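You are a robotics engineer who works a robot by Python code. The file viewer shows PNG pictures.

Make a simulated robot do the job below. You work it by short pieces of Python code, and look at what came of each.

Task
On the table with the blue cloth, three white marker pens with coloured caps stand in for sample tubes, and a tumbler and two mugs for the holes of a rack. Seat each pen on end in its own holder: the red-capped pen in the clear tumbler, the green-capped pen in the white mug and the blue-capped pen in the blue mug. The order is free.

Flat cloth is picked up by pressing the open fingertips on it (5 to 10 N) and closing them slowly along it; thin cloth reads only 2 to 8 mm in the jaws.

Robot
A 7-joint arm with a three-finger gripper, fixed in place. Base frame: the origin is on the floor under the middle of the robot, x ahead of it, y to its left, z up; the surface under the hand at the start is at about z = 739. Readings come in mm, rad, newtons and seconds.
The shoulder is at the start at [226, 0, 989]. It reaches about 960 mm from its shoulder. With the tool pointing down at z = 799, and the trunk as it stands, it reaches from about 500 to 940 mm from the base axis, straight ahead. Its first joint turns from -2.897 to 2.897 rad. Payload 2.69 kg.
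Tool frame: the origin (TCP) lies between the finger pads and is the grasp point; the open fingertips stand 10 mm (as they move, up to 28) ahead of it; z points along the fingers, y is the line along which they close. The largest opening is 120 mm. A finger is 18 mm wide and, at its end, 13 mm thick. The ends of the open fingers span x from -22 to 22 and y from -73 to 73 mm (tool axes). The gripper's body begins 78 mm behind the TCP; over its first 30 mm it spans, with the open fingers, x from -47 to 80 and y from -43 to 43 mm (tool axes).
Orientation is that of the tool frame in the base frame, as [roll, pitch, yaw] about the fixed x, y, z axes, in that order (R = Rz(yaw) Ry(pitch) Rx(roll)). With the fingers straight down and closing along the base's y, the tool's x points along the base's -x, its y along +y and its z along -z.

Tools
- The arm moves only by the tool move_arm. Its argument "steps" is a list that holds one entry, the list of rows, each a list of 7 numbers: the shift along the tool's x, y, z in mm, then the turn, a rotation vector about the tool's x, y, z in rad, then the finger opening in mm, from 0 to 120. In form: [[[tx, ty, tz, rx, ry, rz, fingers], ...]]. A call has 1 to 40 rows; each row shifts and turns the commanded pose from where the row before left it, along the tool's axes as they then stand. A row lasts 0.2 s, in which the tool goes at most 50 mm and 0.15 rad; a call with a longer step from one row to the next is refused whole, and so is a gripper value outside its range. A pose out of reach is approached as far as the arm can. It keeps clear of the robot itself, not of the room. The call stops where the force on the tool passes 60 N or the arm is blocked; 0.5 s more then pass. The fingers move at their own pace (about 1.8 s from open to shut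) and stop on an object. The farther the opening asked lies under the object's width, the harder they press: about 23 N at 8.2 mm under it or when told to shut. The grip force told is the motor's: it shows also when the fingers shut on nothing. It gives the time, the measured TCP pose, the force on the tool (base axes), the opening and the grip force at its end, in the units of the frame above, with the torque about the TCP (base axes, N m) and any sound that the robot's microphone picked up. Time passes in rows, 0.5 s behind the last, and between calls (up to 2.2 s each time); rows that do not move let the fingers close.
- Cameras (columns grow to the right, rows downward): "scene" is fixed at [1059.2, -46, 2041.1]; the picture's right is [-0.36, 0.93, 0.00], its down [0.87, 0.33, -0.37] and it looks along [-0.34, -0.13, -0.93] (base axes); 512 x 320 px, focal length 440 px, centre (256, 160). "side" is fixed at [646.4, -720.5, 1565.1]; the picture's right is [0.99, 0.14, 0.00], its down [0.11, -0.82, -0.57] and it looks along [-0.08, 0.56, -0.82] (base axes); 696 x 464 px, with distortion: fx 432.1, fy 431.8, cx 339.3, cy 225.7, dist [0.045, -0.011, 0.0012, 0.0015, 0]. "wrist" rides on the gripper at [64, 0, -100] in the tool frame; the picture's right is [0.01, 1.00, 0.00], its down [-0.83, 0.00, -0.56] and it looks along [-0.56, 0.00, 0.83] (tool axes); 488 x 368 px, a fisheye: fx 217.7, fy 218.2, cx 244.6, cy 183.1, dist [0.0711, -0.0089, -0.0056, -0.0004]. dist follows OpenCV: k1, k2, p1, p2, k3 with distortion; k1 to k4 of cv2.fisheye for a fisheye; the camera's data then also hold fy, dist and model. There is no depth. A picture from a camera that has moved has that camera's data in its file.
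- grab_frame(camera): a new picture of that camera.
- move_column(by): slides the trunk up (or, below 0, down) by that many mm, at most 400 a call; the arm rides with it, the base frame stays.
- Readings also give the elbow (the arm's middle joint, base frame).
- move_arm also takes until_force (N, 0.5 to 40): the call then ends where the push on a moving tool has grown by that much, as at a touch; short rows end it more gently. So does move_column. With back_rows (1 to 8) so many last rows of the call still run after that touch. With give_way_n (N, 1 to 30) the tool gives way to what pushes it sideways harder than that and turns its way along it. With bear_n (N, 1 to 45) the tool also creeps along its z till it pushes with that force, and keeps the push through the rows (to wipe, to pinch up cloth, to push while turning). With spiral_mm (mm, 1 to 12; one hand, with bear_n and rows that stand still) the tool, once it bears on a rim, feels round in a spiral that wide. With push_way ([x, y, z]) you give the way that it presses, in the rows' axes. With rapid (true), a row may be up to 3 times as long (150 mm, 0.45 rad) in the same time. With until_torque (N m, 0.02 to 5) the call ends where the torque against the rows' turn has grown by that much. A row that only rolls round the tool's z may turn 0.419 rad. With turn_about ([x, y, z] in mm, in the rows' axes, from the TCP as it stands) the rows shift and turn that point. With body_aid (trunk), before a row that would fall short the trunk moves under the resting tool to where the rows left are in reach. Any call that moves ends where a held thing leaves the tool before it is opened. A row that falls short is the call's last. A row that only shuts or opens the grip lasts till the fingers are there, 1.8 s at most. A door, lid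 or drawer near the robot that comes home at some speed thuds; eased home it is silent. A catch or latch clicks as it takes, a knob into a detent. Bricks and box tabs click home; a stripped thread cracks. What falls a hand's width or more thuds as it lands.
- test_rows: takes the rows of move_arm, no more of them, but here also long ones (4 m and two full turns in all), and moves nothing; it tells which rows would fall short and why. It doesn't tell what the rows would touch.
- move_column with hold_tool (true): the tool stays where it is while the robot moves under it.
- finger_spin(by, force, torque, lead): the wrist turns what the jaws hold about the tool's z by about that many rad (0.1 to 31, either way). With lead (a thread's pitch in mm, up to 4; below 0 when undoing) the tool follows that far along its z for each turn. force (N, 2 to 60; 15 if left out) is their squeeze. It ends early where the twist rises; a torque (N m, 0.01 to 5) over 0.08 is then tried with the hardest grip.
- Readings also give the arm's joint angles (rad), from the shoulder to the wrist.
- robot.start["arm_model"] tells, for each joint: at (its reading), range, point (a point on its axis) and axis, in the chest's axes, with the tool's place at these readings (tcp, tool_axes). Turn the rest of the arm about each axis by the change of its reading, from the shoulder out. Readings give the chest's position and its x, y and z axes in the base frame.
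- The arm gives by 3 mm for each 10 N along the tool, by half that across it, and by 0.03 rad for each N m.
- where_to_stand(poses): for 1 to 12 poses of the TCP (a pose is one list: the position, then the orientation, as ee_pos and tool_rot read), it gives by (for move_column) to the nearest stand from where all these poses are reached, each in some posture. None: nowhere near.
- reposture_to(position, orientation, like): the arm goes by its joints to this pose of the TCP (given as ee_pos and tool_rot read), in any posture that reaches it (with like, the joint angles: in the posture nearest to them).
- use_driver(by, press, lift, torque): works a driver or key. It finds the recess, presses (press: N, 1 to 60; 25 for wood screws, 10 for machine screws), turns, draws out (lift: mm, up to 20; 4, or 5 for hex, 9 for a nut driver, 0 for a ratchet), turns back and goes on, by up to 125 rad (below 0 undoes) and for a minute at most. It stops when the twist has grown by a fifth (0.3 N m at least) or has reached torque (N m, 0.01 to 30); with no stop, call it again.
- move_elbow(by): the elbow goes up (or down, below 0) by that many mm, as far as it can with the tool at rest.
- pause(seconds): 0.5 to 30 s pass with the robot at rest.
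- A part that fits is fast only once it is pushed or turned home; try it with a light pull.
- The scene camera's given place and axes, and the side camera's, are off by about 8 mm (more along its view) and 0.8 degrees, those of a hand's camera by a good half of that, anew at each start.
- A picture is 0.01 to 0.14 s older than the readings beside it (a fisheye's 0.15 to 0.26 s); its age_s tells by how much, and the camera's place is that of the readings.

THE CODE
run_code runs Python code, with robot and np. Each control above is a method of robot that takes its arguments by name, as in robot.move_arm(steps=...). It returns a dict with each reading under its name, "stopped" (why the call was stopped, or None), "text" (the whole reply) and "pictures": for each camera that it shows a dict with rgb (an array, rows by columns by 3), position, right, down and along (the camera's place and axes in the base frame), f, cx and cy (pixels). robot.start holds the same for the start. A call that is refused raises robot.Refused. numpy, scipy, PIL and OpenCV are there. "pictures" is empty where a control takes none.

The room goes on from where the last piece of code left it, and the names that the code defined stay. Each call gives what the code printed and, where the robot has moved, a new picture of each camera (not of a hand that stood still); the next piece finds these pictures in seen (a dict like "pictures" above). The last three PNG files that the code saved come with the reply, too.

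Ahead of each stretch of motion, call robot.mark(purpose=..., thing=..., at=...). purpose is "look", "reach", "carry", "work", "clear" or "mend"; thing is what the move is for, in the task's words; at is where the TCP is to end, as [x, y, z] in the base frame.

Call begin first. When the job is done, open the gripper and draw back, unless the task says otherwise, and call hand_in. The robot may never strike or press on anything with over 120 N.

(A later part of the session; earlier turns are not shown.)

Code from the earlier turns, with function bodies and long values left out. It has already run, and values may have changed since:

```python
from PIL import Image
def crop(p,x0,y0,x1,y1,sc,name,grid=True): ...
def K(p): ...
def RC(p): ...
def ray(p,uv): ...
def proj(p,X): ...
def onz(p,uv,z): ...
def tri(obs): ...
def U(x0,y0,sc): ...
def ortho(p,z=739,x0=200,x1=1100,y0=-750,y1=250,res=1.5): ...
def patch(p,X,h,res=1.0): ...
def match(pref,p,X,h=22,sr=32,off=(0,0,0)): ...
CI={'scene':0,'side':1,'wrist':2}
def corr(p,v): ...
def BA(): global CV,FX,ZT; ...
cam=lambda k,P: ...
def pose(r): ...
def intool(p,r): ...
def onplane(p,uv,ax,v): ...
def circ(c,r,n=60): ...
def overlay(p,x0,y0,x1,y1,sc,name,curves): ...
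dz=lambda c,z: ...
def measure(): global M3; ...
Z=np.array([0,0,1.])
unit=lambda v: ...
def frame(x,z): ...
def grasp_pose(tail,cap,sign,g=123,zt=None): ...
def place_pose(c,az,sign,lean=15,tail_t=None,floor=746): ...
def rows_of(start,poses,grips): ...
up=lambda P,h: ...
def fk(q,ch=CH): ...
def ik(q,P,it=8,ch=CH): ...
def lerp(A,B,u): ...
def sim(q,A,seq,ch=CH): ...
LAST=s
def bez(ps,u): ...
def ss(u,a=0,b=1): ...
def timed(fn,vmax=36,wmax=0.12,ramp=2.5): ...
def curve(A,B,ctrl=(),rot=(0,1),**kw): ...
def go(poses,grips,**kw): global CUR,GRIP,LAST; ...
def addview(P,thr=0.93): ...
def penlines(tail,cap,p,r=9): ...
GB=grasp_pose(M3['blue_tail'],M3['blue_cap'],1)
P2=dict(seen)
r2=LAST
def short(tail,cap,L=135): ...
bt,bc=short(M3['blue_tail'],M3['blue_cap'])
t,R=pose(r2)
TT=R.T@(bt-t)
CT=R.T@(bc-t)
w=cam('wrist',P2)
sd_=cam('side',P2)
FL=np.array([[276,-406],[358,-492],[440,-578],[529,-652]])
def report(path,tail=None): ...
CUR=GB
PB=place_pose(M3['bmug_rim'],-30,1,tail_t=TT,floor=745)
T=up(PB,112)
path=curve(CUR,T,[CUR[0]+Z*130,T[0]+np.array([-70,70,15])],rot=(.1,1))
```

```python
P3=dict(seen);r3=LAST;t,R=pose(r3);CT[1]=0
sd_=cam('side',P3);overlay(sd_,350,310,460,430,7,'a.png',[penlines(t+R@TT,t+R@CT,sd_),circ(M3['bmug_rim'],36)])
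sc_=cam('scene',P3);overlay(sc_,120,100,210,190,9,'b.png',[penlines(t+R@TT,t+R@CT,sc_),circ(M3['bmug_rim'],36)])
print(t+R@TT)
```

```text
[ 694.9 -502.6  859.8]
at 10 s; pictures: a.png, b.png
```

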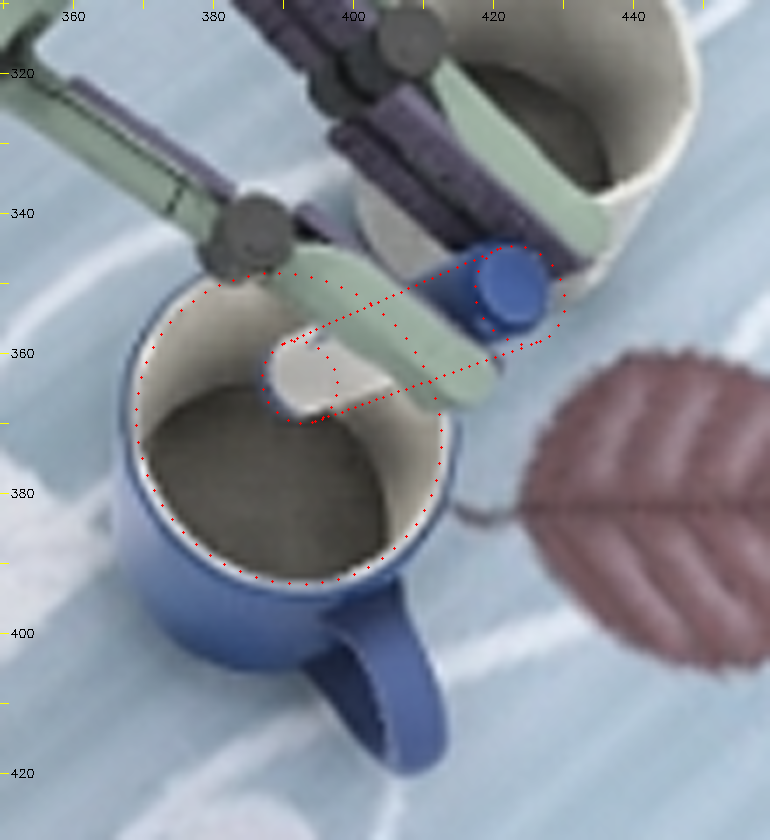

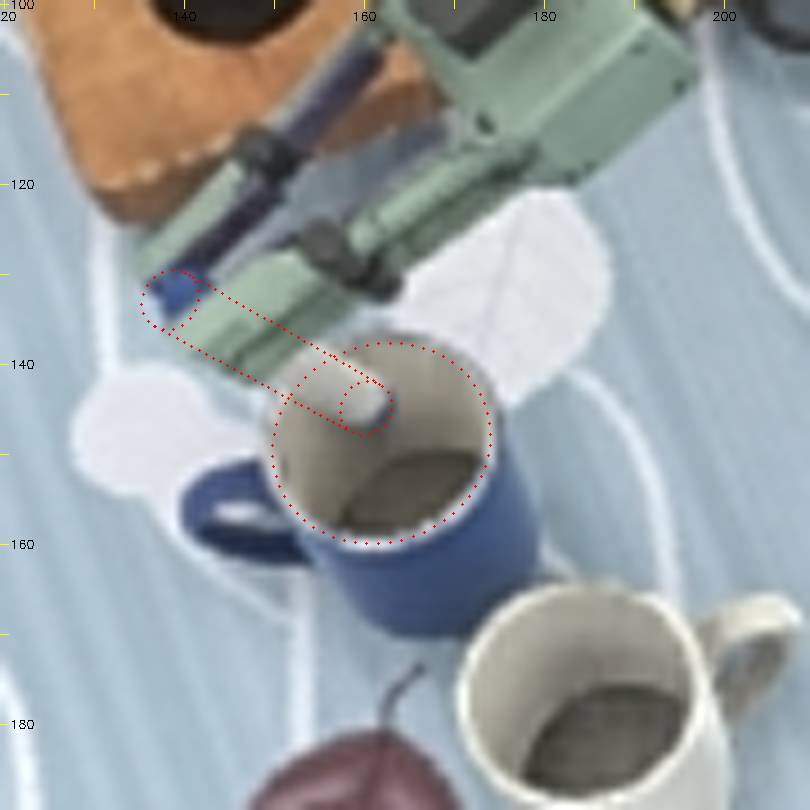

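```python
def seat(P,over=6):
    path=curve(CUR,up(P,9),vmax=26,ramp=2)
    fine=[up(P,h) for h in np.arange(7.5,-over-.1,-1.5)]
    tx=robot.test_rows(steps=[rows_of(CUR,path+fine,[5]*len(path+fine))])['text'];print(tx)
    assert 'every row' in tx
    r=go(path,5)
    assert not r['stopped'] and np.linalg.norm(r['force'])<2.5
    return go(fine,5,until_force=1.5)
r=seat(PB);t,R=pose(r);print('tail',t+R@TT)
```

```text
every row is in reach
time_s: 11.3
ee_pos: [706.9, -508.4, 879.8]
tool_rot: [3.129, 1.308, 2.611]
force: [0.1, -1.0, 0.1]
moment: [-0.01, 0.03, 0.0]
gripper_width: 20.5
grip_force: 22.6
joint angles: [0.056, 1.723, 1.813, 1.852, 2.854, 1.3, 1.358]
elbow: [580.4, -54.2, 1036.6]
joints allow a turn about the tool's z of: [2.094, -4.363]
trunk travel left (down, up): [-566.0, 47.0]
chest position: [126.5, -0.7, 988.5]
chest axes: [[1.0, 0.0, -0.0001], [0.0, 1.0, 0.0], [0.0001, 0.0, 1.0]]
err [ 2.4  0.8 -0.6] [ 0.2 -0.   0.3]
time_s: 13.3
ee_pos: [706.6, -507.8, 872.1]
tool_rot: [3.133, 1.308, 2.613]
force: [-0.4, 0.9, 0.8]
moment: [-0.01, 0.01, -0.05]
gripper_width: 20.5
grip_force: 22.6
joint angles: [0.066, 1.737, 1.848, 1.85, 2.857, 1.293, 1.319]
elbow: [579.9, -55.5, 1037.7]
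joints allow a turn about the tool's z of: [2.094, -4.363]
trunk travel left (down, up): [-566.0, 47.0]
chest position: [126.3, -0.7, 988.3]
chest axes: [[1.0, 0.0, 0.0001], [0.0, 1.0, 0.0], [-0.0001, 0.0, 1.0]]
stopped in row 8: the force on the tool changed by as much as was asked; the commanded pose now lies on the row's line, as far along as the tool got
err [2.1 1.4 6.7] [ 0.1 -0.   0.2]
tail [ 697.2 -502.1  747.7]
at 13 s; pictures: scene, wrist, side
```

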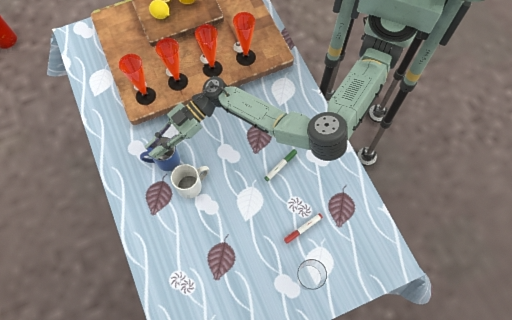

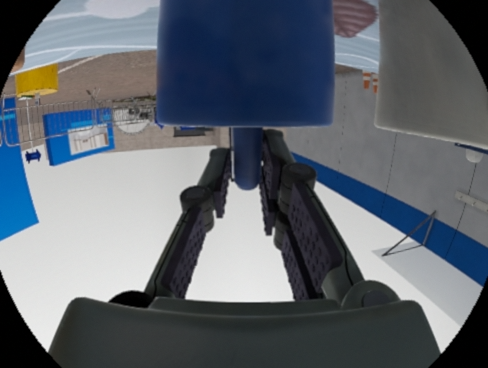

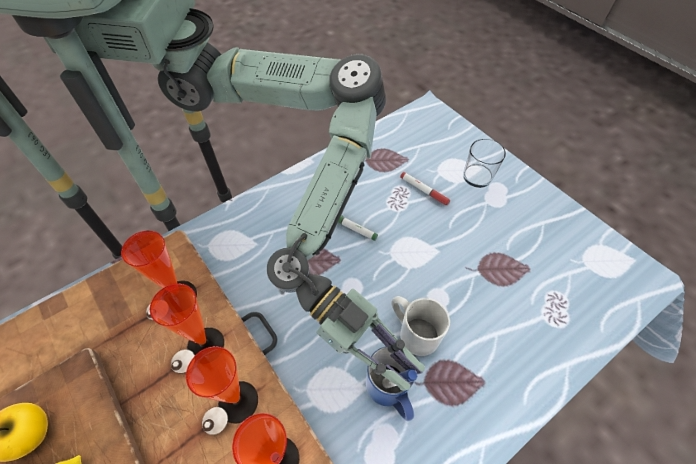

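```python
def release(thing,back=40,rise=45):
    A=CUR;B=(A[0]-back*A[1][:,2]+rise*Z,A[1])
    path=curve(A,B,[A[0]-.7*back*A[1][:,2]+12*Z],vmax=28,ramp=1.5)
    robot.mark(purpose='clear',thing=thing,at=B[0].tolist())
    return go([A]+path,46)
r=release('blue-capped pen in the blue mug')
Image.fromarray(r['pictures']['wrist']['rgb']).save('a.png') if r['pictures'] else None
GG=grasp_pose(M3['green_tail'],M3['green_cap'],-1,g=124);T=up(GG,50)
path=curve(CUR,T,[CUR[0]+np.array([-50,50,25]),T[0]+np.array([10,-25,90])],rot=(0,.95))
tx=robot.test_rows(steps=[rows_of(CUR,path+[GG],[46]*(len(path)+1))])['text'];print(tx);report(path)
if 'every row' in tx and not r['stopped']:
    robot.mark(purpose='reach',thing='green-capped pen',at=GG[0].tolist())
    r=go(path,46)
```

```text
time_s: 15.1
ee_pos: [671.4, -489.1, 925.8]
tool_rot: [3.137, 1.304, 2.613]
force: [0.2, 0.4, 0.2]
moment: [-0.03, 0.04, -0.04]
gripper_width: 46.4
grip_force: 0.1
joint angles: [0.016, 1.831, 1.751, 1.991, 2.745, 1.377, 1.347]
elbow: [573.2, -41.1, 1078.0]
joints allow a turn about the tool's z of: [1.92, -4.538]
trunk travel left (down, up): [-566.0, 47.0]
chest position: [126.4, -0.7, 988.3]
chest axes: [[1.0, 0.0, 0.0], [0.0, 1.0, 0.0], [0.0, 0.0, 1.0]]
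err [-1.7 -0.5 -1.7] [ 0.1  0.2 -0.2]
every row is in reach
[ 668.7 -483.7  929.5] wrist [ 471.9 -371.2  991.3] flute 166.0 
[ 658.2 -469.   932.7] wrist [ 463.1 -357.9 1001.9] flute 170.0 
[ 645.4 -446.   934.4] wrist [ 454.8 -338.6 1020.3] flute 181.0 
[ 634.9 -424.3  934. ] wrist [ 450.8 -321.6 1037.9] flute 194.0 
[ 625.5 -403.1  932.5] wrist [ 449.6 -306.  1054.3] flute 200.0 
[ 617.  -382.4  930.2] wrist [ 450.7 -291.6 1069.3] flute 209.0 
[ 608.9 -361.9  927.3] wrist [ 453.8 -278.1 1082.7] flute 219.0 
[ 601.2 -341.6  923.7] wrist [ 458.7 -265.4 1094.3] flute 231.0 
[ 593.8 -321.4  919.4] wrist [ 465.2 -253.2 1103.9] flute 243.0 
[ 586.6 -301.3  914.5] wrist [ 472.9 -241.5 1111.4] flute 257.0 
[ 579.5 -281.1  908.9] wrist [ 481.8 -230.2 1116.5] flute 271.0 
[ 572.6 -260.9  902.5] wrist [ 491.5 -219.  1119. ] flute 285.0 
[ 565.8 -240.5  895. ] wrist [ 501.8 -207.7 1118.8] flute 300.0 
[ 559.1 -220.   886.3] wrist [ 512.3 -196.2 1115.4] flute 316.0 
[ 552.3 -199.1  875.6] wrist [ 522.6 -184.2 1108.2] flute 332.0 
[ 545.4 -177.9  861.9] wrist [ 531.6 -171.  1096.4] flute 347.0 
[ 538.5 -156.6  842. ] wrist [ 536.9 -155.8 1077. ] flute 361.0 
[ 534.8 -146.   824.7] wrist [ 534.8 -146.  1059.7] flute 367.0 
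[ 534.  -143.7  818.2] wrist [ 534.  -143.7 1053.2] flute 368.0 
time_s: 19.3
ee_pos: [533.9, -144.0, 817.5]
tool_rot: [-3.138, -0.001, 2.732]
force: [0.3, -0.1, -0.1]
moment: [0.01, -0.03, 0.02]
gripper_width: 46.1
grip_force: 0.1
joint angles: [-0.752, 1.705, 1.429, 2.344, 1.375, 1.574, 1.95]
elbow: [507.1, 218.5, 1043.2]
joints allow a turn about the tool's z of: [1.047, -5.061]
trunk travel left (down, up): [-566.0, 47.0]
chest position: [125.7, 1.3, 989.1]
chest axes: [[1.0, 0.0, -0.0001], [0.0, 1.0, 0.0], [0.0001, 0.0, 1.0]]
err [-0.1 -0.3 -0.7] [-0.2  0.1 -0.3]
at 19 s; pictures: scene, wrist, side
```

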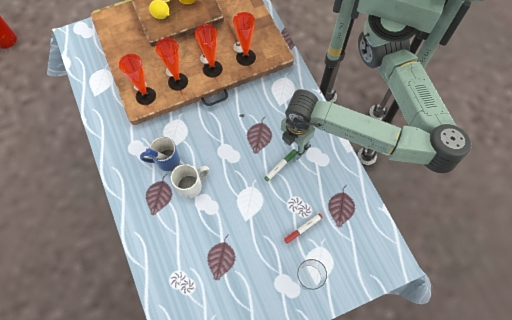

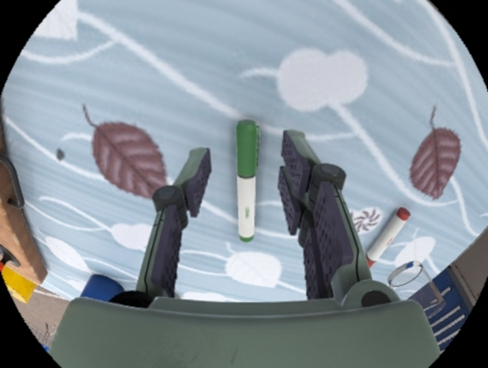

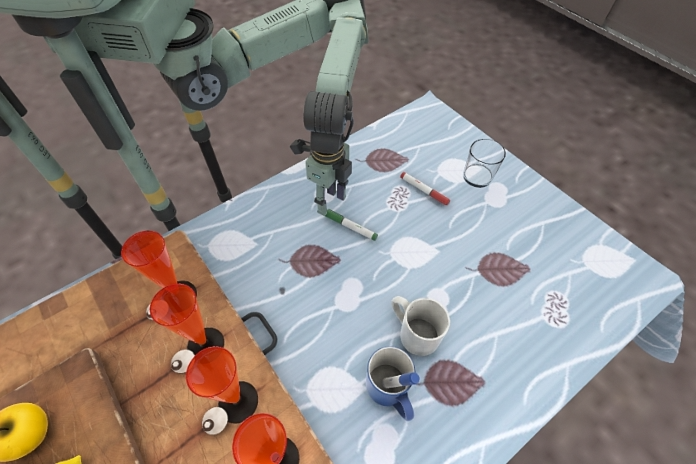

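```python
P4=dict(seen);r4=LAST
addview(P4);BA();measure()
gt,gc=short(M3['green_tail'],M3['green_cap'])
w=cam('wrist',P4);overlay(w,170,100,330,260,6,'a.png',[penlines(gt,gc,w)])
overlay(cam('side',P4),340,270,480,430,6,'b.png',[circ(M3['bmug_rim'],36),circ(M3['wmug_rim'],36)])
GG=grasp_pose(M3['green_tail'],M3['green_cap'],-1,g=124);print(GG[0])
for az in(-110,-95,-80):
    PG=place_pose(M3['wmug_rim'],az,-1,floor=745);T=up(PG,112)
    path=curve(GG,T,[GG[0]+Z*130,T[0]+np.array([-70,70,15])],rot=(.1,1))
    full=[GG]+path+[PG,up(PG,-6)]
    print(az,len(path),robot.test_rows(steps=[rows_of(CUR,full,[5]*len(full))])['text'])
    sim(np.array(LAST['joint angles']),CUR,[GG,T,PG])
```

```text
[(0, [1.6, 2.4]), (2, [0.5, 2.4]), (4, [-0.3, 4.5]), (6, [-0.3, 1.2]), (7, [-0.8, 0.2]), (8, [-1.0, 0.0]), (9, [-1.9, 4.4]), (12, [-2.7, 1.3]), (13, [-3.3, 2.7]), (14, [-4.1, 1.4]), (18, [-1.1, -0.6]), (19, [-2.1, -0.9]), (20, [-2.7, -1.9]), (21, [-2.9, -1.1]), (34, [-0.9, 2.2])]
rms 0.40736913855926554 max 1.524922251209849 z 736.8863919295202 0.9412025551077006 sd pt [0.7 0.7 0.8 0.8]
scene [-1.3  3.1  5.4] [-0.21, -0.71, -0.4]
side [-3.7  1.4  0.9] [-0.44, -0.38, -0.35]
wrist [-0.4 -3.9 -1.6] [-0.21, -0.1, -0.4]
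blue_tail [ 375.  -282.4  745.4]
blue_cap [ 510.4 -315.3  746. ]
green_cap [ 519.8 -137.3  744.3]
green_tail [ 647.8 -192.   746.7]
red_tail [689.2   5.5 743.6]
red_cap [805.5 -70.6 748.4]
spot [ 463.8 -346.4  738.3]
wmug_rim [ 752.2 -404.2  829.4]
bmug_rim [ 695.6 -503.9  829.5]
tumb_rim [876.9  28.9 827.1]
tumb_bot [875.2  27.6 743. ]
[ 534.2 -143.4  766.9]
-110 24 every row is in reach
   [-0.75, 1.65, 1.56, 2.36, 1.5, 1.52, 1.93] elbow [ 513.4  217.3 1018.6]
   [-0.25, 1.47, 1.26, 1.2, 0.64, 1.12, 1.15] elbow [583.1  53.9 963.4]
   [-0.26, 1.31, 1.33, 1.2, 0.7, 1.09, 1.29] elbow [573.2  55.5 902.5]
-95 26 every row is in reach
   [-0.75, 1.65, 1.56, 2.36, 1.5, 1.52, 1.93] elbow [ 513.4  217.3 1018.6]
   [-0.38, 1.46, 1.3, 1.48, 0.84, 0.78, 0.87] elbow [572.4 100.4 958.1]
   [-0.4, 1.28, 1.39, 1.48, 0.89, 0.74, 1.03] elbow [559.4 101.  890.2]
-80 27 every row is in reach
   [-0.75, 1.65, 1.56, 2.36, 1.5, 1.52, 1.93] elbow [ 513.4  217.3 1018.6]
   [-0.47, 1.57, 1.43, 1.7, 1.16, 0.43, 0.4] elbow [562.7 132.4 993.3]
   [-0.48, 1.38, 1.54, 1.7, 1.23, 0.36, 0.55] elbow [555.7 132.9 920.6]
at 19 s; pictures: scene, wrist, side, a.png, b.png
```

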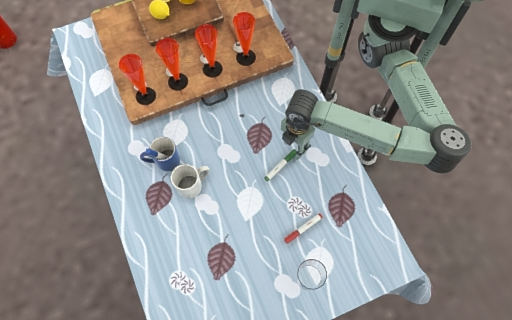

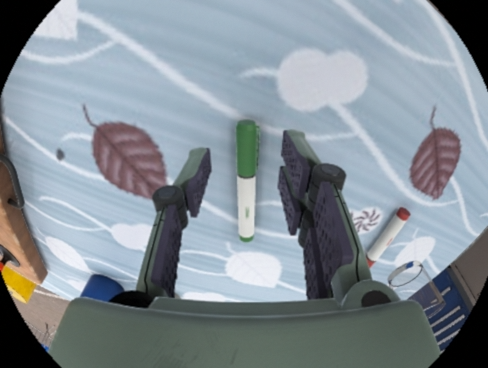

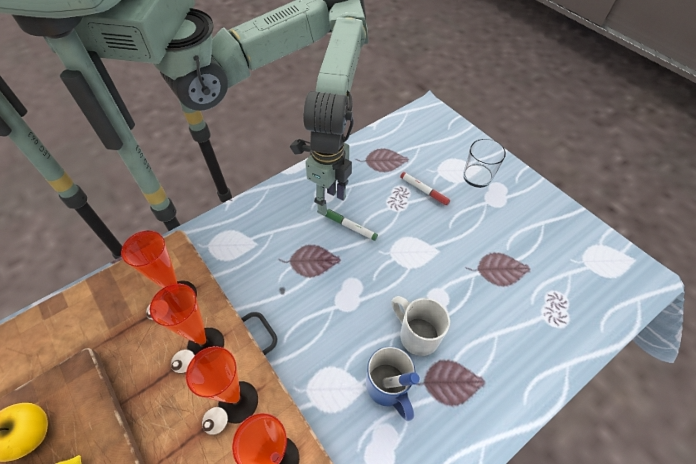

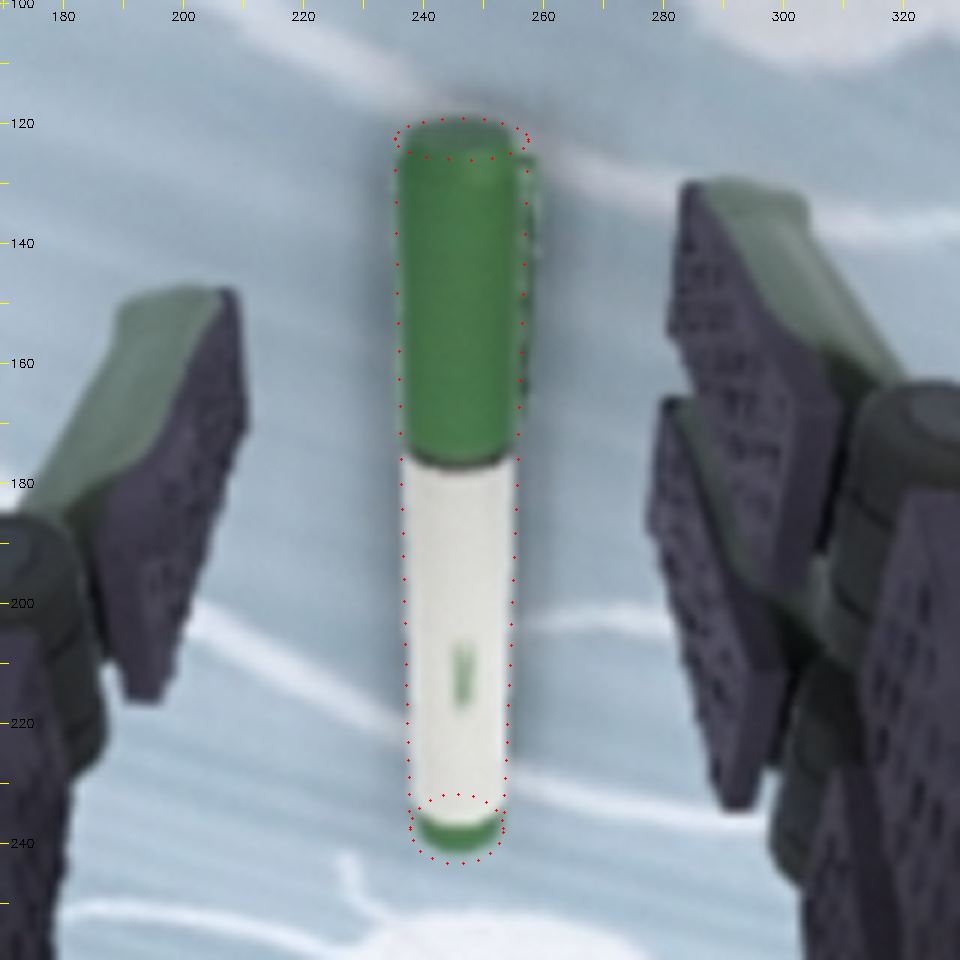

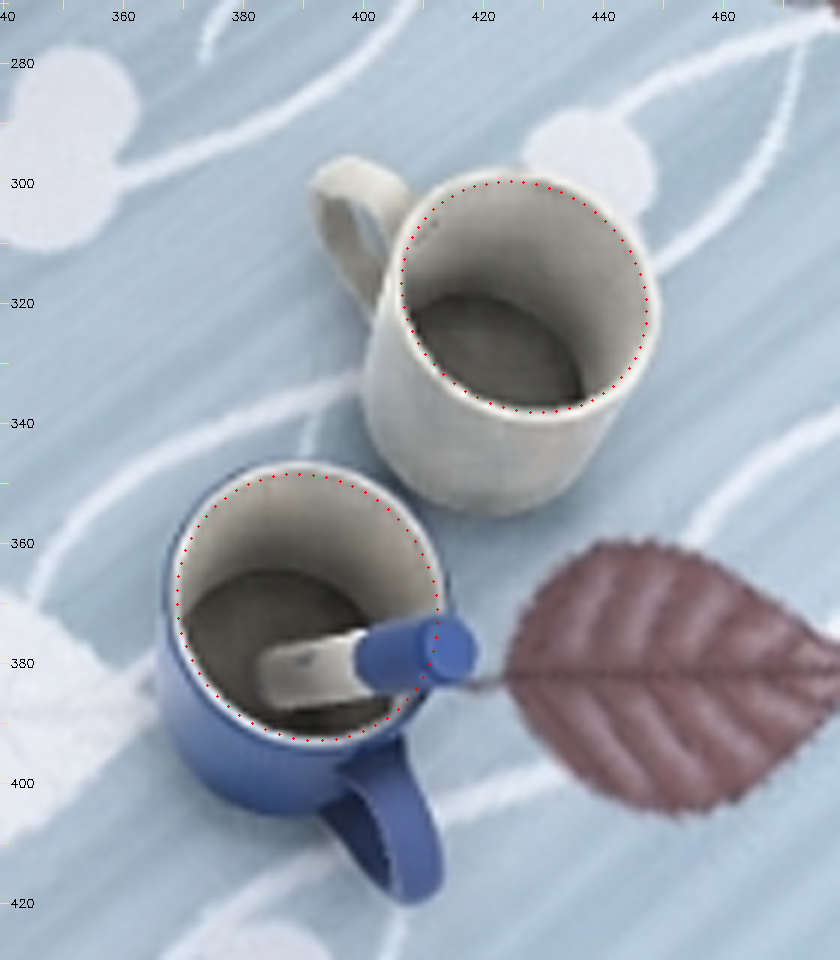

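```python
GG=grasp_pose(M3['green_tail'],M3['green_cap'],-1,g=124,zt=738.2)
path=curve(CUR,GG,vmax=16,ramp=2)
r=go(path+[GG,GG],[46]*len(path)+[46,5])
t,R=pose(r);TT=R.T@(gt-t);CT=R.T@(gc-t);print(TT,CT)
w=corr(robot.grab_frame(camera='wrist')['pictures']['wrist'],CV[2]);overlay(w,170,100,330,310,5,'a.png',[penlines(gt,gc,w)])
```

```text
time_s: 22.1
ee_pos: [536.4, -143.8, 768.6]
tool_rot: [-3.138, 0.001, 2.734]
force: [1.5, 0.4, 6.6]
mean force: [0.5, 0.34, 6.04]
moment: [0.04, -0.05, 0.01]
gripper_width: 19.8
grip_force: 23.0
joint angles: [-0.74, 1.639, 1.562, 2.351, 1.515, 1.529, 1.943]
elbow: [514.5, 215.7, 1016.8]
joints allow a turn about the tool's z of: [1.047, -5.061]
trunk travel left (down, up): [-566.0, 47.0]
chest position: [125.0, -0.1, 990.9]
chest axes: [[1.0, 0.0, 0.0004], [0.0, 1.0, -0.0001], [-0.0004, 0.0001, 1.0]]
err [ 2.2 -0.4  0.4] [-0.2  0.  -0.2]
[-119.3   -0.    22.8] [15.7 -0.5 22.7]
at 22 s; pictures: scene, wrist, side, a.png
```

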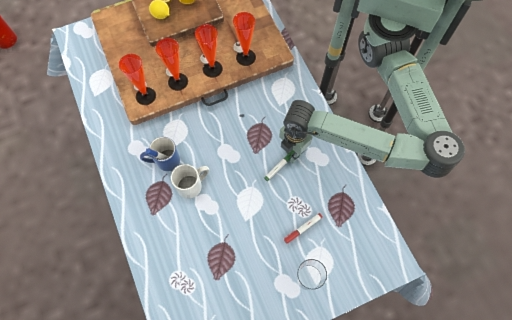

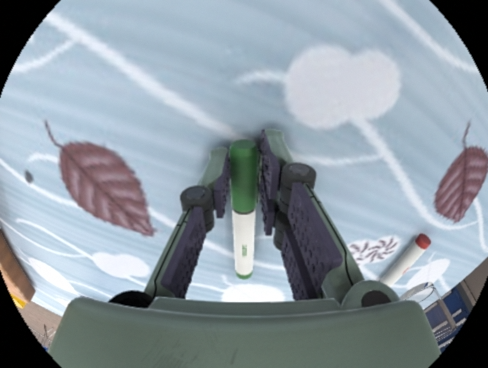

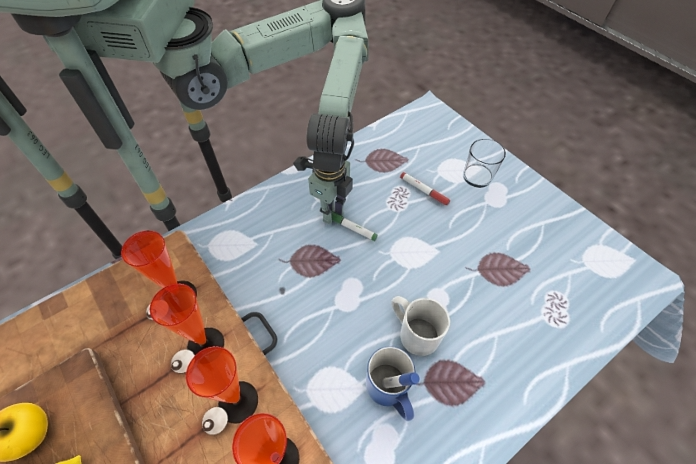

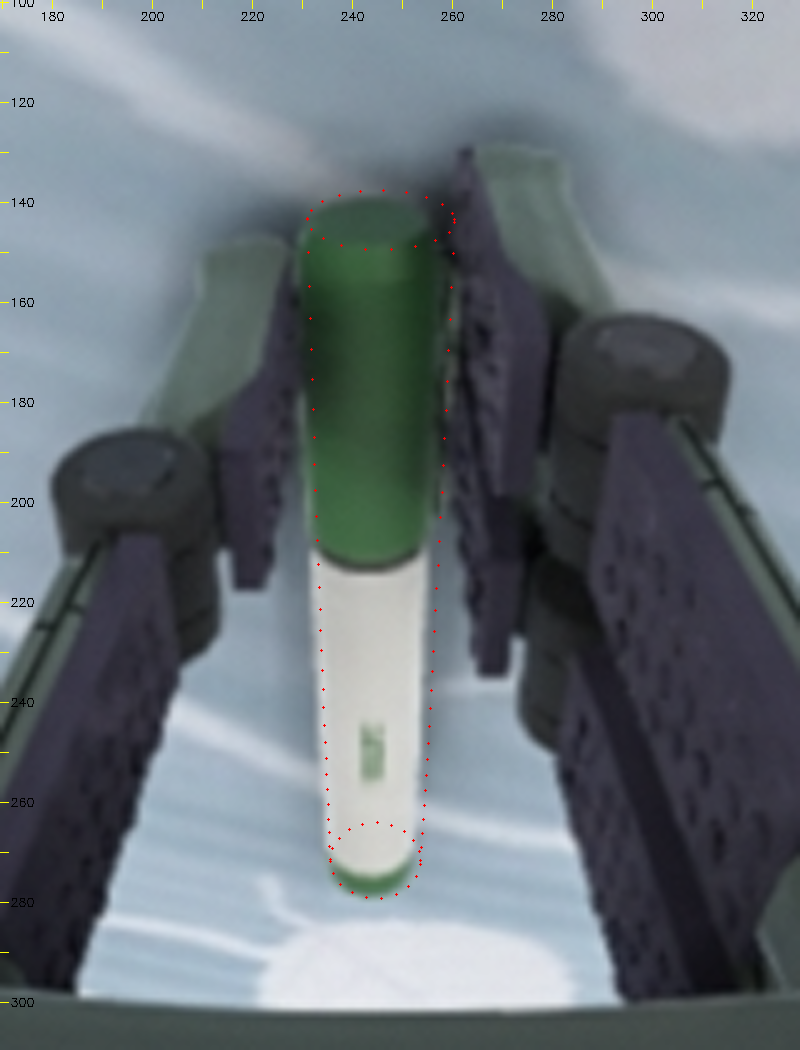

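```python
TT=np.array([-119.5,-1,21.8]);CT=np.array([15.5,-1.3,21.8])
PG=place_pose(M3['wmug_rim']+np.array([0,2,0]),-100,-1,lean=14,tail_t=TT,floor=745.5);T=up(PG,114)
path=curve(CUR,T,[CUR[0]+Z*130,T[0]+np.array([-70,70,15])],rot=(.1,1))
report(path,TT)
tails=np.array([p+R@TT for p,R in path]);near=np.linalg.norm(tails[:,:2]-M3['wmug_rim'][:2],axis=1)<110
full=path+[PG,up(PG,-6)];tx=robot.test_rows(steps=[rows_of(CUR,full,[5]*len(full))])['text'];print(tx)
assert tails[near,2].min()>852 and 'every row' in tx
robot.mark(purpose='carry',thing='green-capped pen to the white mug',at=PG[0].tolist())
r=go(path,5)
t,R=pose(r);print(t+R@TT)
def fresh(k): return corr(robot.grab_frame(camera=k)['pictures'][k],CV[CI[k]])
sd_=fresh('side');overlay(sd_,380,260,490,380,7,'a.png',[penlines(t+R@TT,t+R@CT,sd_),circ(M3['wmug_rim'],36)])
w=fresh('wrist');overlay(w,170,100,330,330,4,'b.png',[penlines(t+R@TT,t+R@CT,w),circ(M3['wmug_rim'],36)])
```

```text
[ 534.3 -143.6  775.3] wrist [ 534.3 -143.6 1010.3] flute 368.0 [ 643.8 -191.5  753.5]
[ 536.4 -146.4  796.3] wrist [ 536.4 -146.4 1031.3] flute 368.0 [ 645.9 -194.4  774.5]
[ 544.3 -157.   827.6] wrist [ 548.1 -154.9 1062.5] flute 370.0 [ 654.3 -203.1  804.4]
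[ 553.2 -168.8  849.2] wrist [ 568.3 -159.9 1083.6] flute 382.0 [ 664.4 -209.3  821.8]
[ 561.8 -180.2  865.4] wrist [ 589.7 -162.4 1098.1] flute 397.0 [ 673.7 -214.2  832.6]
[ 570.2 -191.2  878.7] wrist [ 610.8 -163.3 1108.5] flute 414.0 [ 682.  -218.5  840. ]
[ 578.5 -202.   890.2] wrist [ 631.2 -162.8 1115.8] flute 428.0 [ 689.4 -222.7  845.2]
[ 586.7 -212.7  900.4] wrist [ 650.5 -161.4 1120.6] flute 441.0 [ 695.7 -226.9  848.8]
[ 594.8 -223.3  909.6] wrist [ 668.6 -159.1 1123.3] flute 455.0 [ 701.1 -231.4  851.4]
[ 603.  -233.9  918. ] wrist [ 685.3 -156.4 1124. ] flute 469.0 [ 705.7 -236.4  853.1]
[ 611.3 -244.5  925.8] wrist [ 700.5 -153.3 1123.1] flute 482.0 [ 709.4 -241.8  854.2]
[ 619.6 -255.2  933.1] wrist [ 714.2 -150.  1120.7] flute 494.0 [ 712.4 -248.   855. ]
[ 628.  -265.9  939.8] wrist [ 726.3 -146.8 1117. ] flute 505.0 [ 714.7 -254.8  855.4]
[ 636.6 -276.8  946.2] wrist [ 736.7 -143.9 1112.2] flute 514.0 [ 716.4 -262.4  855.8]
[ 645.3 -287.7  952.1] wrist [ 745.5 -141.5 1106.4] flute 522.0 [ 717.7 -271.   856.1]
[ 654.2 -298.9  957.7] wrist [ 752.7 -139.8 1099.9] flute 529.0 [ 718.8 -280.5  856.4]
[ 663.4 -310.2  962.9] wrist [ 758.4 -138.9 1092.8] flute 534.0 [ 719.7 -291.   857. ]
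[ 672.9 -321.9  967.8] wrist [ 762.7 -139.2 1085.2] flute 537.0 [ 720.6 -302.6  857.7]
[ 682.9 -334.   972.2] wrist [ 765.9 -140.9 1077.3] flute 538.0 [ 721.8 -315.4  858.6]
[ 693.4 -346.6  976.3] wrist [ 768.2 -144.2 1069.2] flute 538.0 [ 723.5 -329.5  859.8]
[ 704.7 -360.   979.8] wrist [ 770.1 -149.5 1061.2] flute 536.0 [ 726.2 -345.1  861.1]
[ 717.4 -374.6  982.6] wrist [ 772.5 -157.4 1053.2] flute 533.0 [ 730.6 -362.5  862.4]
[ 732.8 -391.8  984.1] wrist [ 777.6 -169.3 1045.3] flute 529.0 [ 738.6 -382.7  863.1]
[ 745.  -404.8  983.5] wrist [ 785.1 -180.4 1040.8] flute 527.0 [ 747.7 -397.1  862.3]
[ 749.9 -409.7  982.7] wrist [ 789.5 -185.1 1039.5] flute 526.0 [ 752.2 -402.2  861.4]
every row is in reach
time_s: 24.0
ee_pos: [583.6, -211.9, 897.3]
tool_rot: [-2.914, -0.252, 3.045]
force: [-0.4, -0.3, 1.0]
moment: [-0.02, 0.01, -0.02]
gripper_width: 5.8
grip_force: 0.2
joint angles: [-0.6, 1.688, 1.314, 1.929, 1.066, 1.614, 1.81]
elbow: [537.3, 170.3, 1040.4]
joints allow a turn about the tool's z of: [1.222, -5.061]
trunk travel left (down, up): [-569.0, 44.0]
chest position: [125.1, -0.2, 990.9]
chest axes: [[1.0, 0.0, 0.0001], [0.0, 1.0, 0.0], [-0.0001, 0.0, 1.0]]
stopped in row 8: the held thing left the tool; the commanded pose is now the measured one
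err [-166.3  197.8  -85.4] [ 31.4 -58.3 -66.9]
[ 693.  -228.4  847.2]
at 25 s; pictures: scene, wrist, side, a.png, b.png
```

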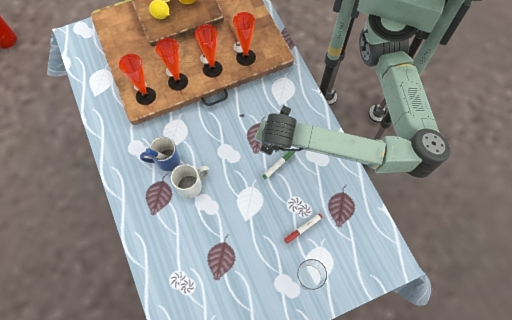

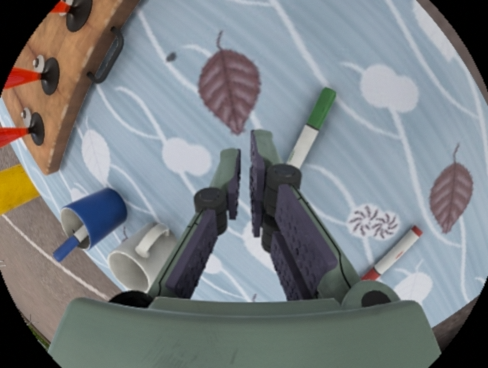

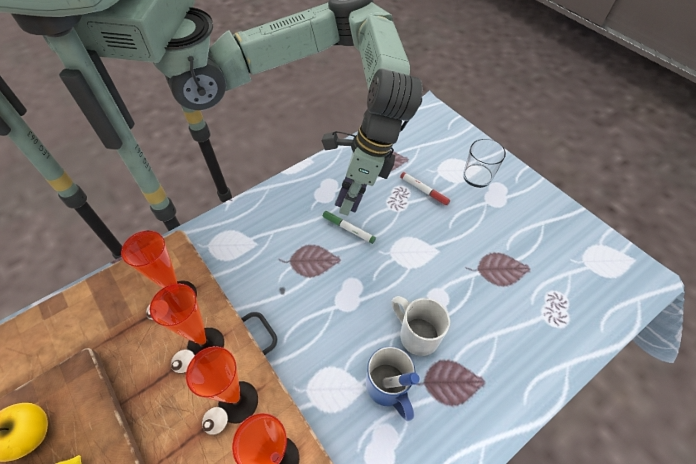

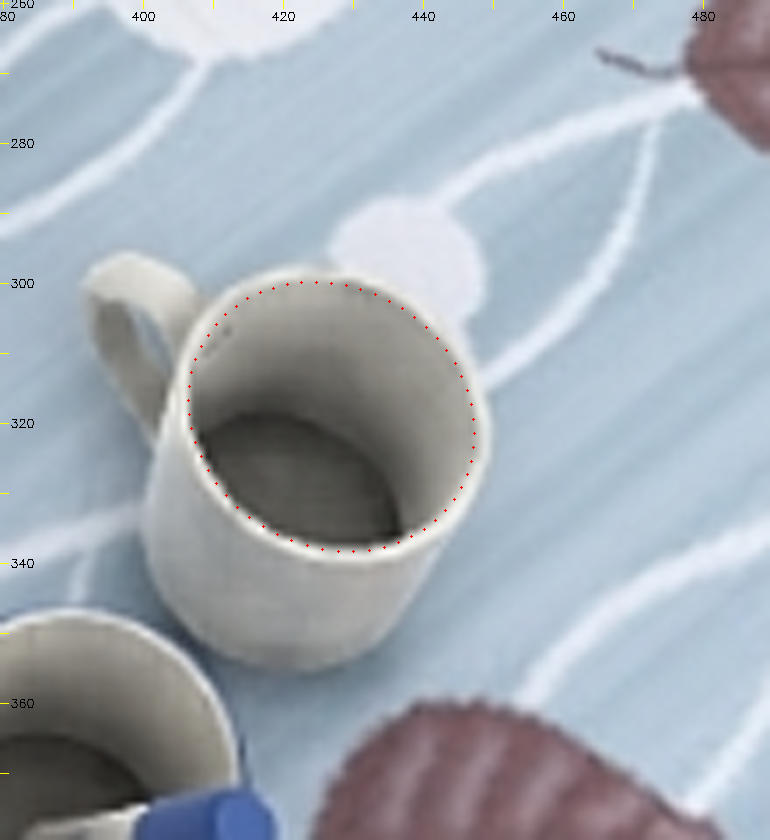

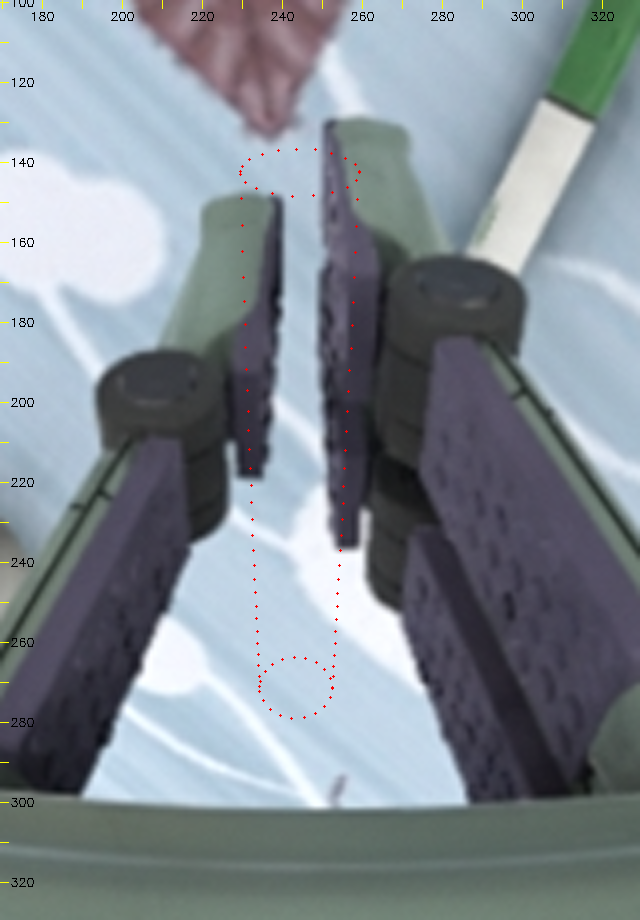

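```python
P5=dict(seen);r5=LAST
addview(P2);addview(P5);BA();measure()
crop(P5['wrist'],270,70,360,180,9,'a.png');crop(P5['side'],310,195,390,255,12,'b.png');crop(P5['scene'],250,135,310,195,14,'c.png')
st=intool(cam('side',P3),r3);E=U(350,310,7)
print('upper tip',onplane(st,E(590,262),0,-22),'single tip',onplane(st,E(503,366),0,-9),'cap top',onplane(st,E(511,288),0,-12))
```

```text
[(4, [-0.0, -0.8]), (31, [0.7, -1.5]), (34, [0.1, -0.1])]
[(4, [-1.0, -3.0]), (6, [-0.8, -2.4]), (7, [-0.7, -2.8]), (8, [-0.0, -2.1]), (9, [-0.3, -3.1]), (10, [-0.3, -3.3]), (16, [0.2, -2.2]), (17, [0.2, -2.1]), (18, [-0.6, -1.9]), (19, [-0.0, -1.8]), (20, [0.7, -1.0]), (21, [0.4, -2.1]), (31, [-0.6, -3.9]), (34, [-1.2, -2.6])]
rms 0.4643623985158704 max 3.0582421907316624 z 737.7562272438066 0.829242497795462 sd pt [0.7 0.6 0.8 0.8]
scene [-2.4  2.8  5.6] [-0.2, -0.7, -0.3]
side [-4.8  1.4  0.4] [-0.45, -0.32, -0.27]
wrist [-0.3 -3.7 -1.8] [-0.22, -0.15, -0.33]
blue_tail [ 375.  -282.7  746.3]
blue_cap [ 510.3 -315.8  746.9]
green_cap [ 520.  -138.   745.2]
green_tail [ 647.7 -192.9  747.6]
red_tail [689.5   4.4 744.5]
red_cap [805.6 -71.8 749.2]
spot [ 463.7 -346.9  739.2]
wmug_rim [ 751.7 -405.1  830.2]
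bmug_rim [ 695.  -504.6  830.3]
tumb_rim [877.1  27.6 827.9]
tumb_bot [875.4  26.2 743.9]
upper tip [-22.    9.5  27.3] single tip [ -9.  -12.8  27.6] cap top [-12.   -1.   20.2]
at 25 s; pictures: a.png, b.png, c.png
```

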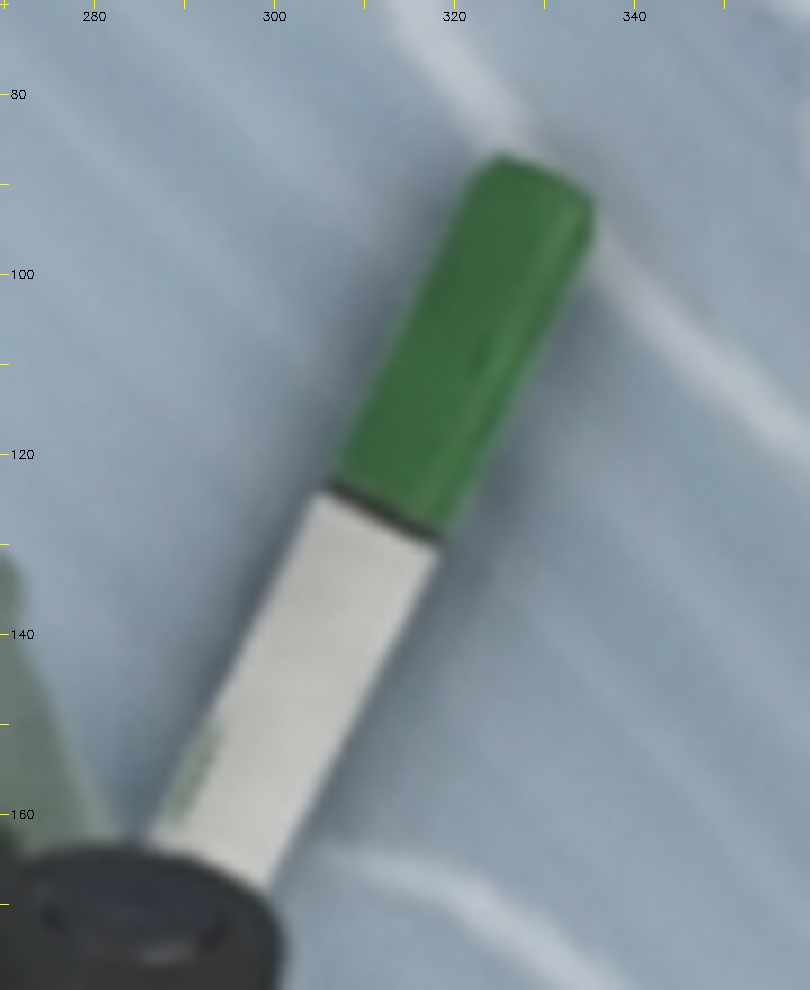

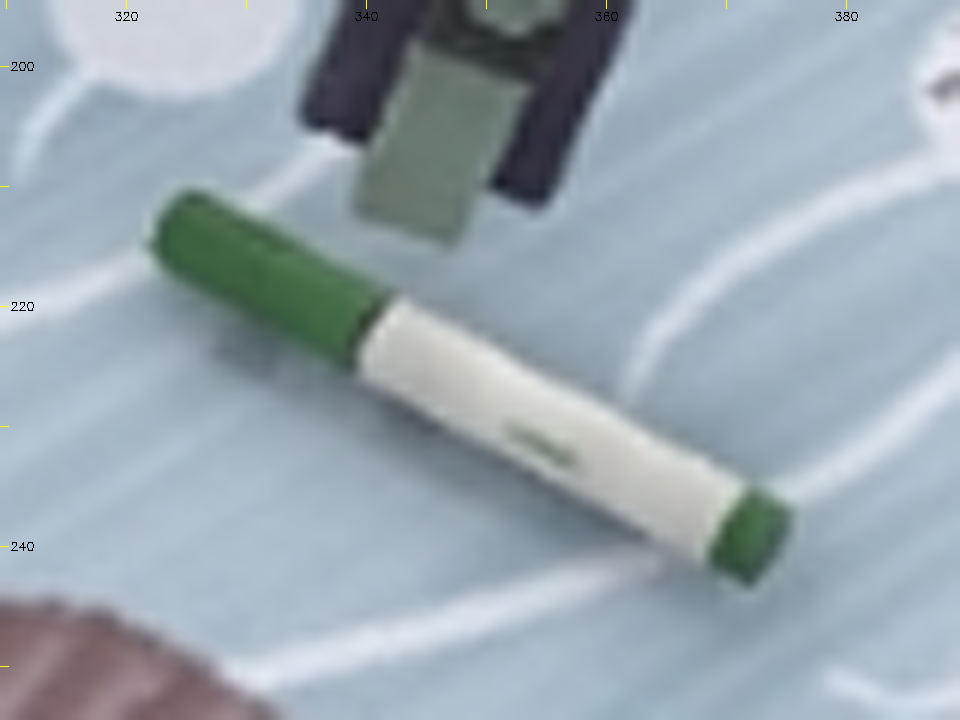

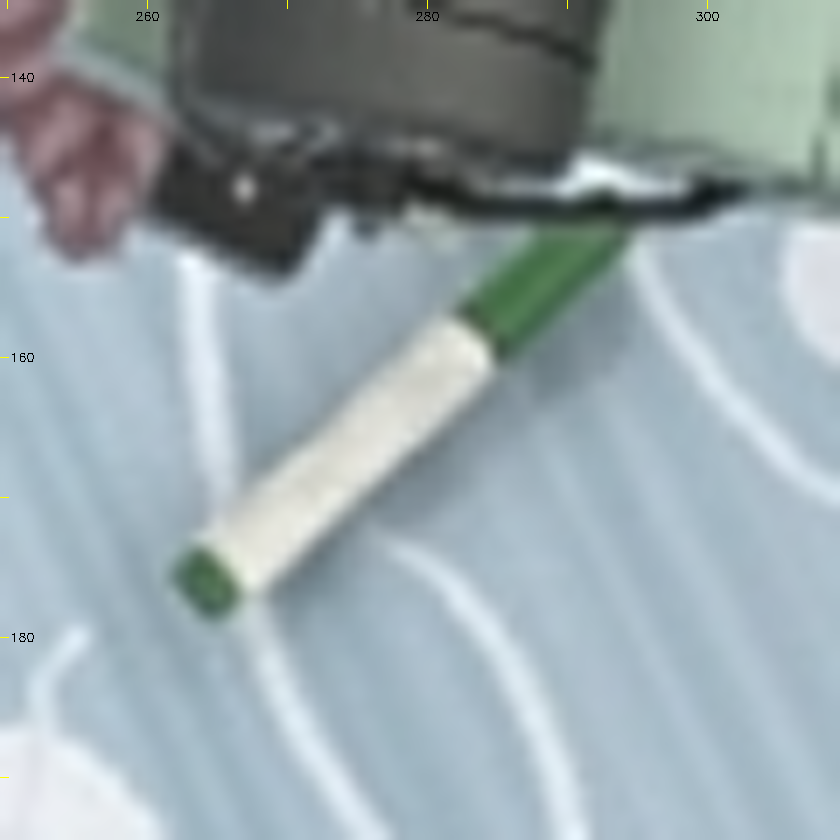

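```python
Wq=U(270,70,9);Sq=U(310,195,12);Cq=U(250,135,14)
sd_,sc_,w=cam('side',P5),cam('scene',P5),cam('wrist',P5)
caps=[onz(sd_,Sq(162,213),747),onz(w,Wq(548,172),747)];tls=[onz(sd_,Sq(781,543),747),onz(sc_,Cq(188,600),747)]
print(caps,tls)
g_cap,g_tail=np.mean(caps,0),np.mean(tls,0);gt,gc=short(g_tail,g_cap)
GG=grasp_pose(g_tail,g_cap,-1,g=124,zt=737.2);T=up(GG,35);print(GG[0])
path=curve(CUR,T,[T[0]+np.array([5,-5,55])],rot=(0,.9),vmax=26)
robot.mark(purpose='mend',thing='green-capped pen that slipped',at=GG[0].tolist())
r=go(path,44)
w=fresh('wrist');overlay(w,170,100,330,280,6,'a.png',[penlines(gt,gc,w)])
```

```text
[array([ 517.3, -141.5,  747. ]), array([ 518. , -145.2,  747. ])] [array([ 643.9, -199.9,  747. ]), array([ 643.3, -201.5,  747. ])]
[ 531.5 -149.7  767.2]
time_s: 26.8
ee_pos: [532.0, -149.9, 802.7]
tool_rot: [3.139, 0.006, 2.715]
force: [-0.3, -0.2, -0.8]
moment: [0.02, -0.03, -0.01]
gripper_width: 43.3
grip_force: 0.1
joint angles: [-0.731, 1.674, 1.464, 2.351, 1.429, 1.573, 1.943]
elbow: [515.2, 211.7, 1031.8]
joints allow a turn about the tool's z of: [1.047, -5.061]
trunk travel left (down, up): [-569.0, 44.0]
chest position: [125.1, -0.2, 990.9]
chest axes: [[1.0, 0.0, 0.0001], [0.0, 1.0, 0.0], [-0.0001, 0.0, 1.0]]
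err [ 0.5 -0.2  0.5] [-0.  -0.4  0. ]
at 28 s; pictures: scene, wrist, side, a.png
```

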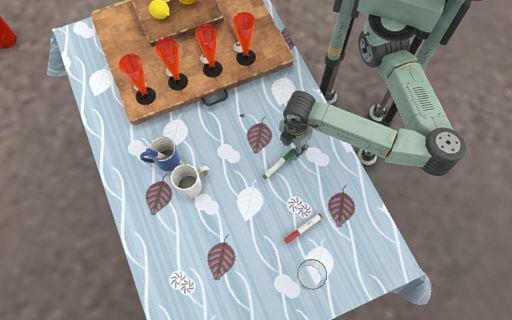

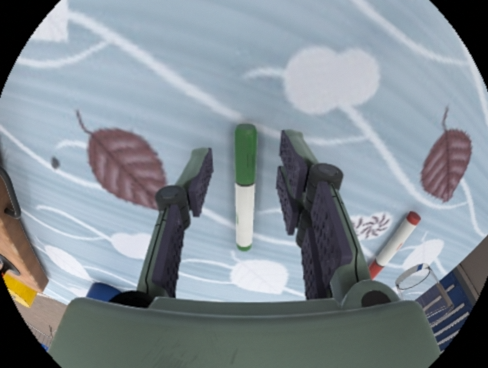

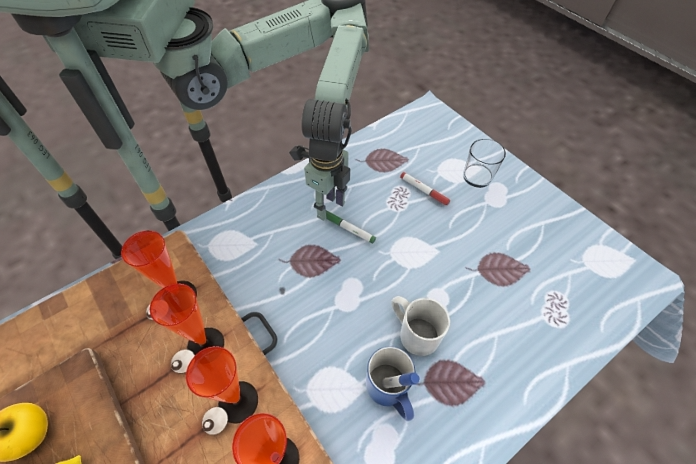

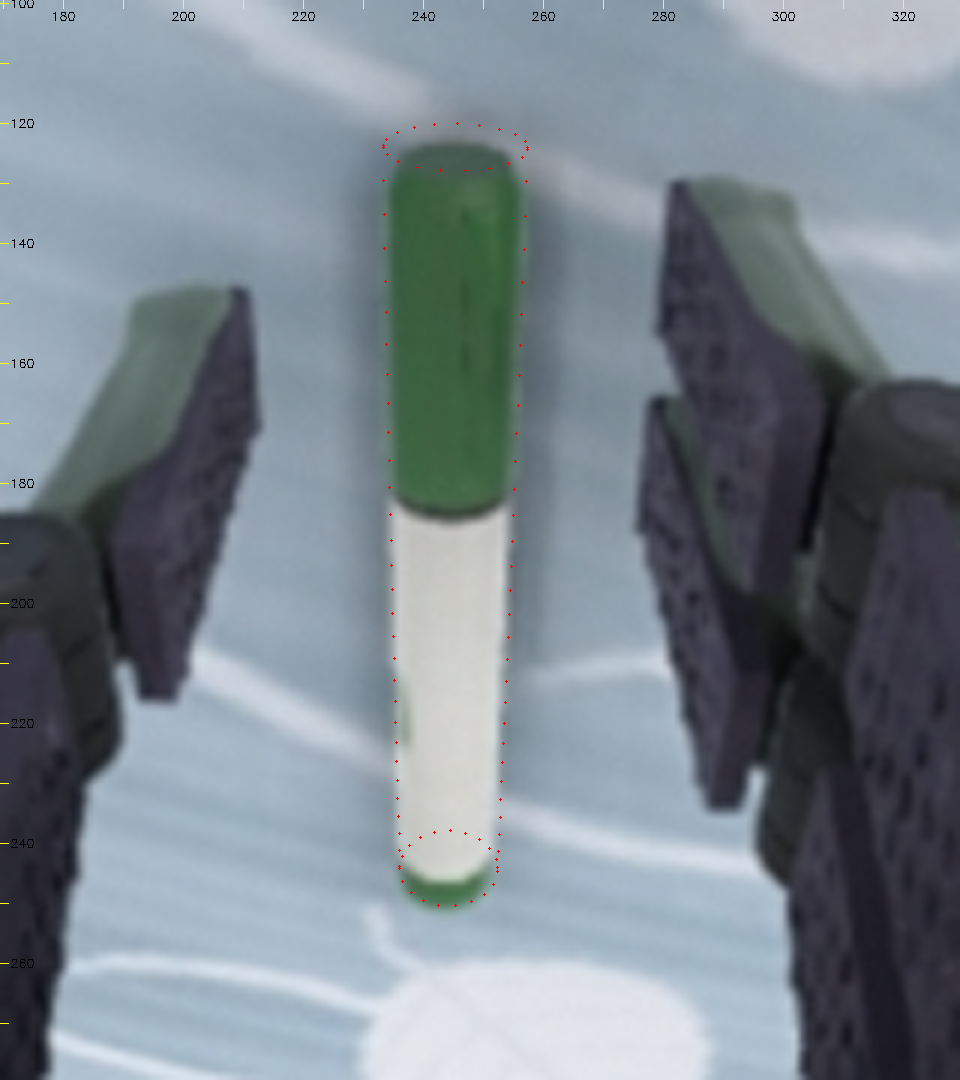

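```python
G2=(dz(GG[0],765.5)+np.array([0,-.6,0]),GG[1])
hs=[32,27,22,17,12,8,5.5,4,3,2,1,0]
r=go([up(G2,h) for h in hs],38,until_force=1.5)
ZC=r['ee_pos'][2]
A=up(CUR,0.6) if r['stopped'] else CUR
r=go([A,A],[38,5])
t,R=pose(r);TT=R.T@(gt-t);CT=R.T@(gc-t);print(TT,CT)
w=fresh('wrist');overlay(w,170,100,330,310,5,'a.png',[penlines(gt,gc,w)])
```

```text
time_s: 30.3
ee_pos: [531.8, -149.1, 770.0]
tool_rot: [3.141, 0.006, 2.715]
force: [-0.4, -0.3, 0.2]
moment: [0.01, -0.01, 0.01]
gripper_width: 37.7
grip_force: 0.1
joint angles: [-0.726, 1.637, 1.557, 2.36, 1.52, 1.532, 1.937]
elbow: [517.2, 211.4, 1016.8]
joints allow a turn about the tool's z of: [1.047, -5.061]
trunk travel left (down, up): [-569.0, 44.0]
chest position: [125.2, -0.2, 990.8]
chest axes: [[1.0, 0.0, 0.0001], [0.0, 1.0, 0.0], [-0.0001, 0.0, 1.0]]
stopped in row 10: the force on the tool changed by as much as was asked; the commanded pose now lies on the row's line, as far along as the tool got
err [0.3 1.2 4.5] [-0.1 -0.3  0. ]
time_s: 31.4
ee_pos: [531.5, -149.4, 767.8]
tool_rot: [3.139, 0.006, 2.715]
force: [-0.4, -0.1, -0.1]
moment: [-0.02, -0.01, 0.03]
gripper_width: 17.4
grip_force: 22.6
joint angles: [-0.726, 1.637, 1.557, 2.361, 1.52, 1.532, 1.934]
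elbow: [517.2, 211.4, 1016.8]
joints allow a turn about the tool's z of: [1.047, -5.061]
trunk travel left (down, up): [-569.0, 44.0]
chest position: [125.2, -0.2, 990.8]
chest axes: [[1.0, 0.0, 0.0], [0.0, 1.0, 0.0], [0.0, 0.0, 1.0]]
err [-0.3 -0.3 -2.8] [ 0.1 -0.   0. ]
[-121.5   -0.4   21.8] [13.5 -0.3 21. ]
at 31 s; pictures: scene, wrist, side, a.png
```

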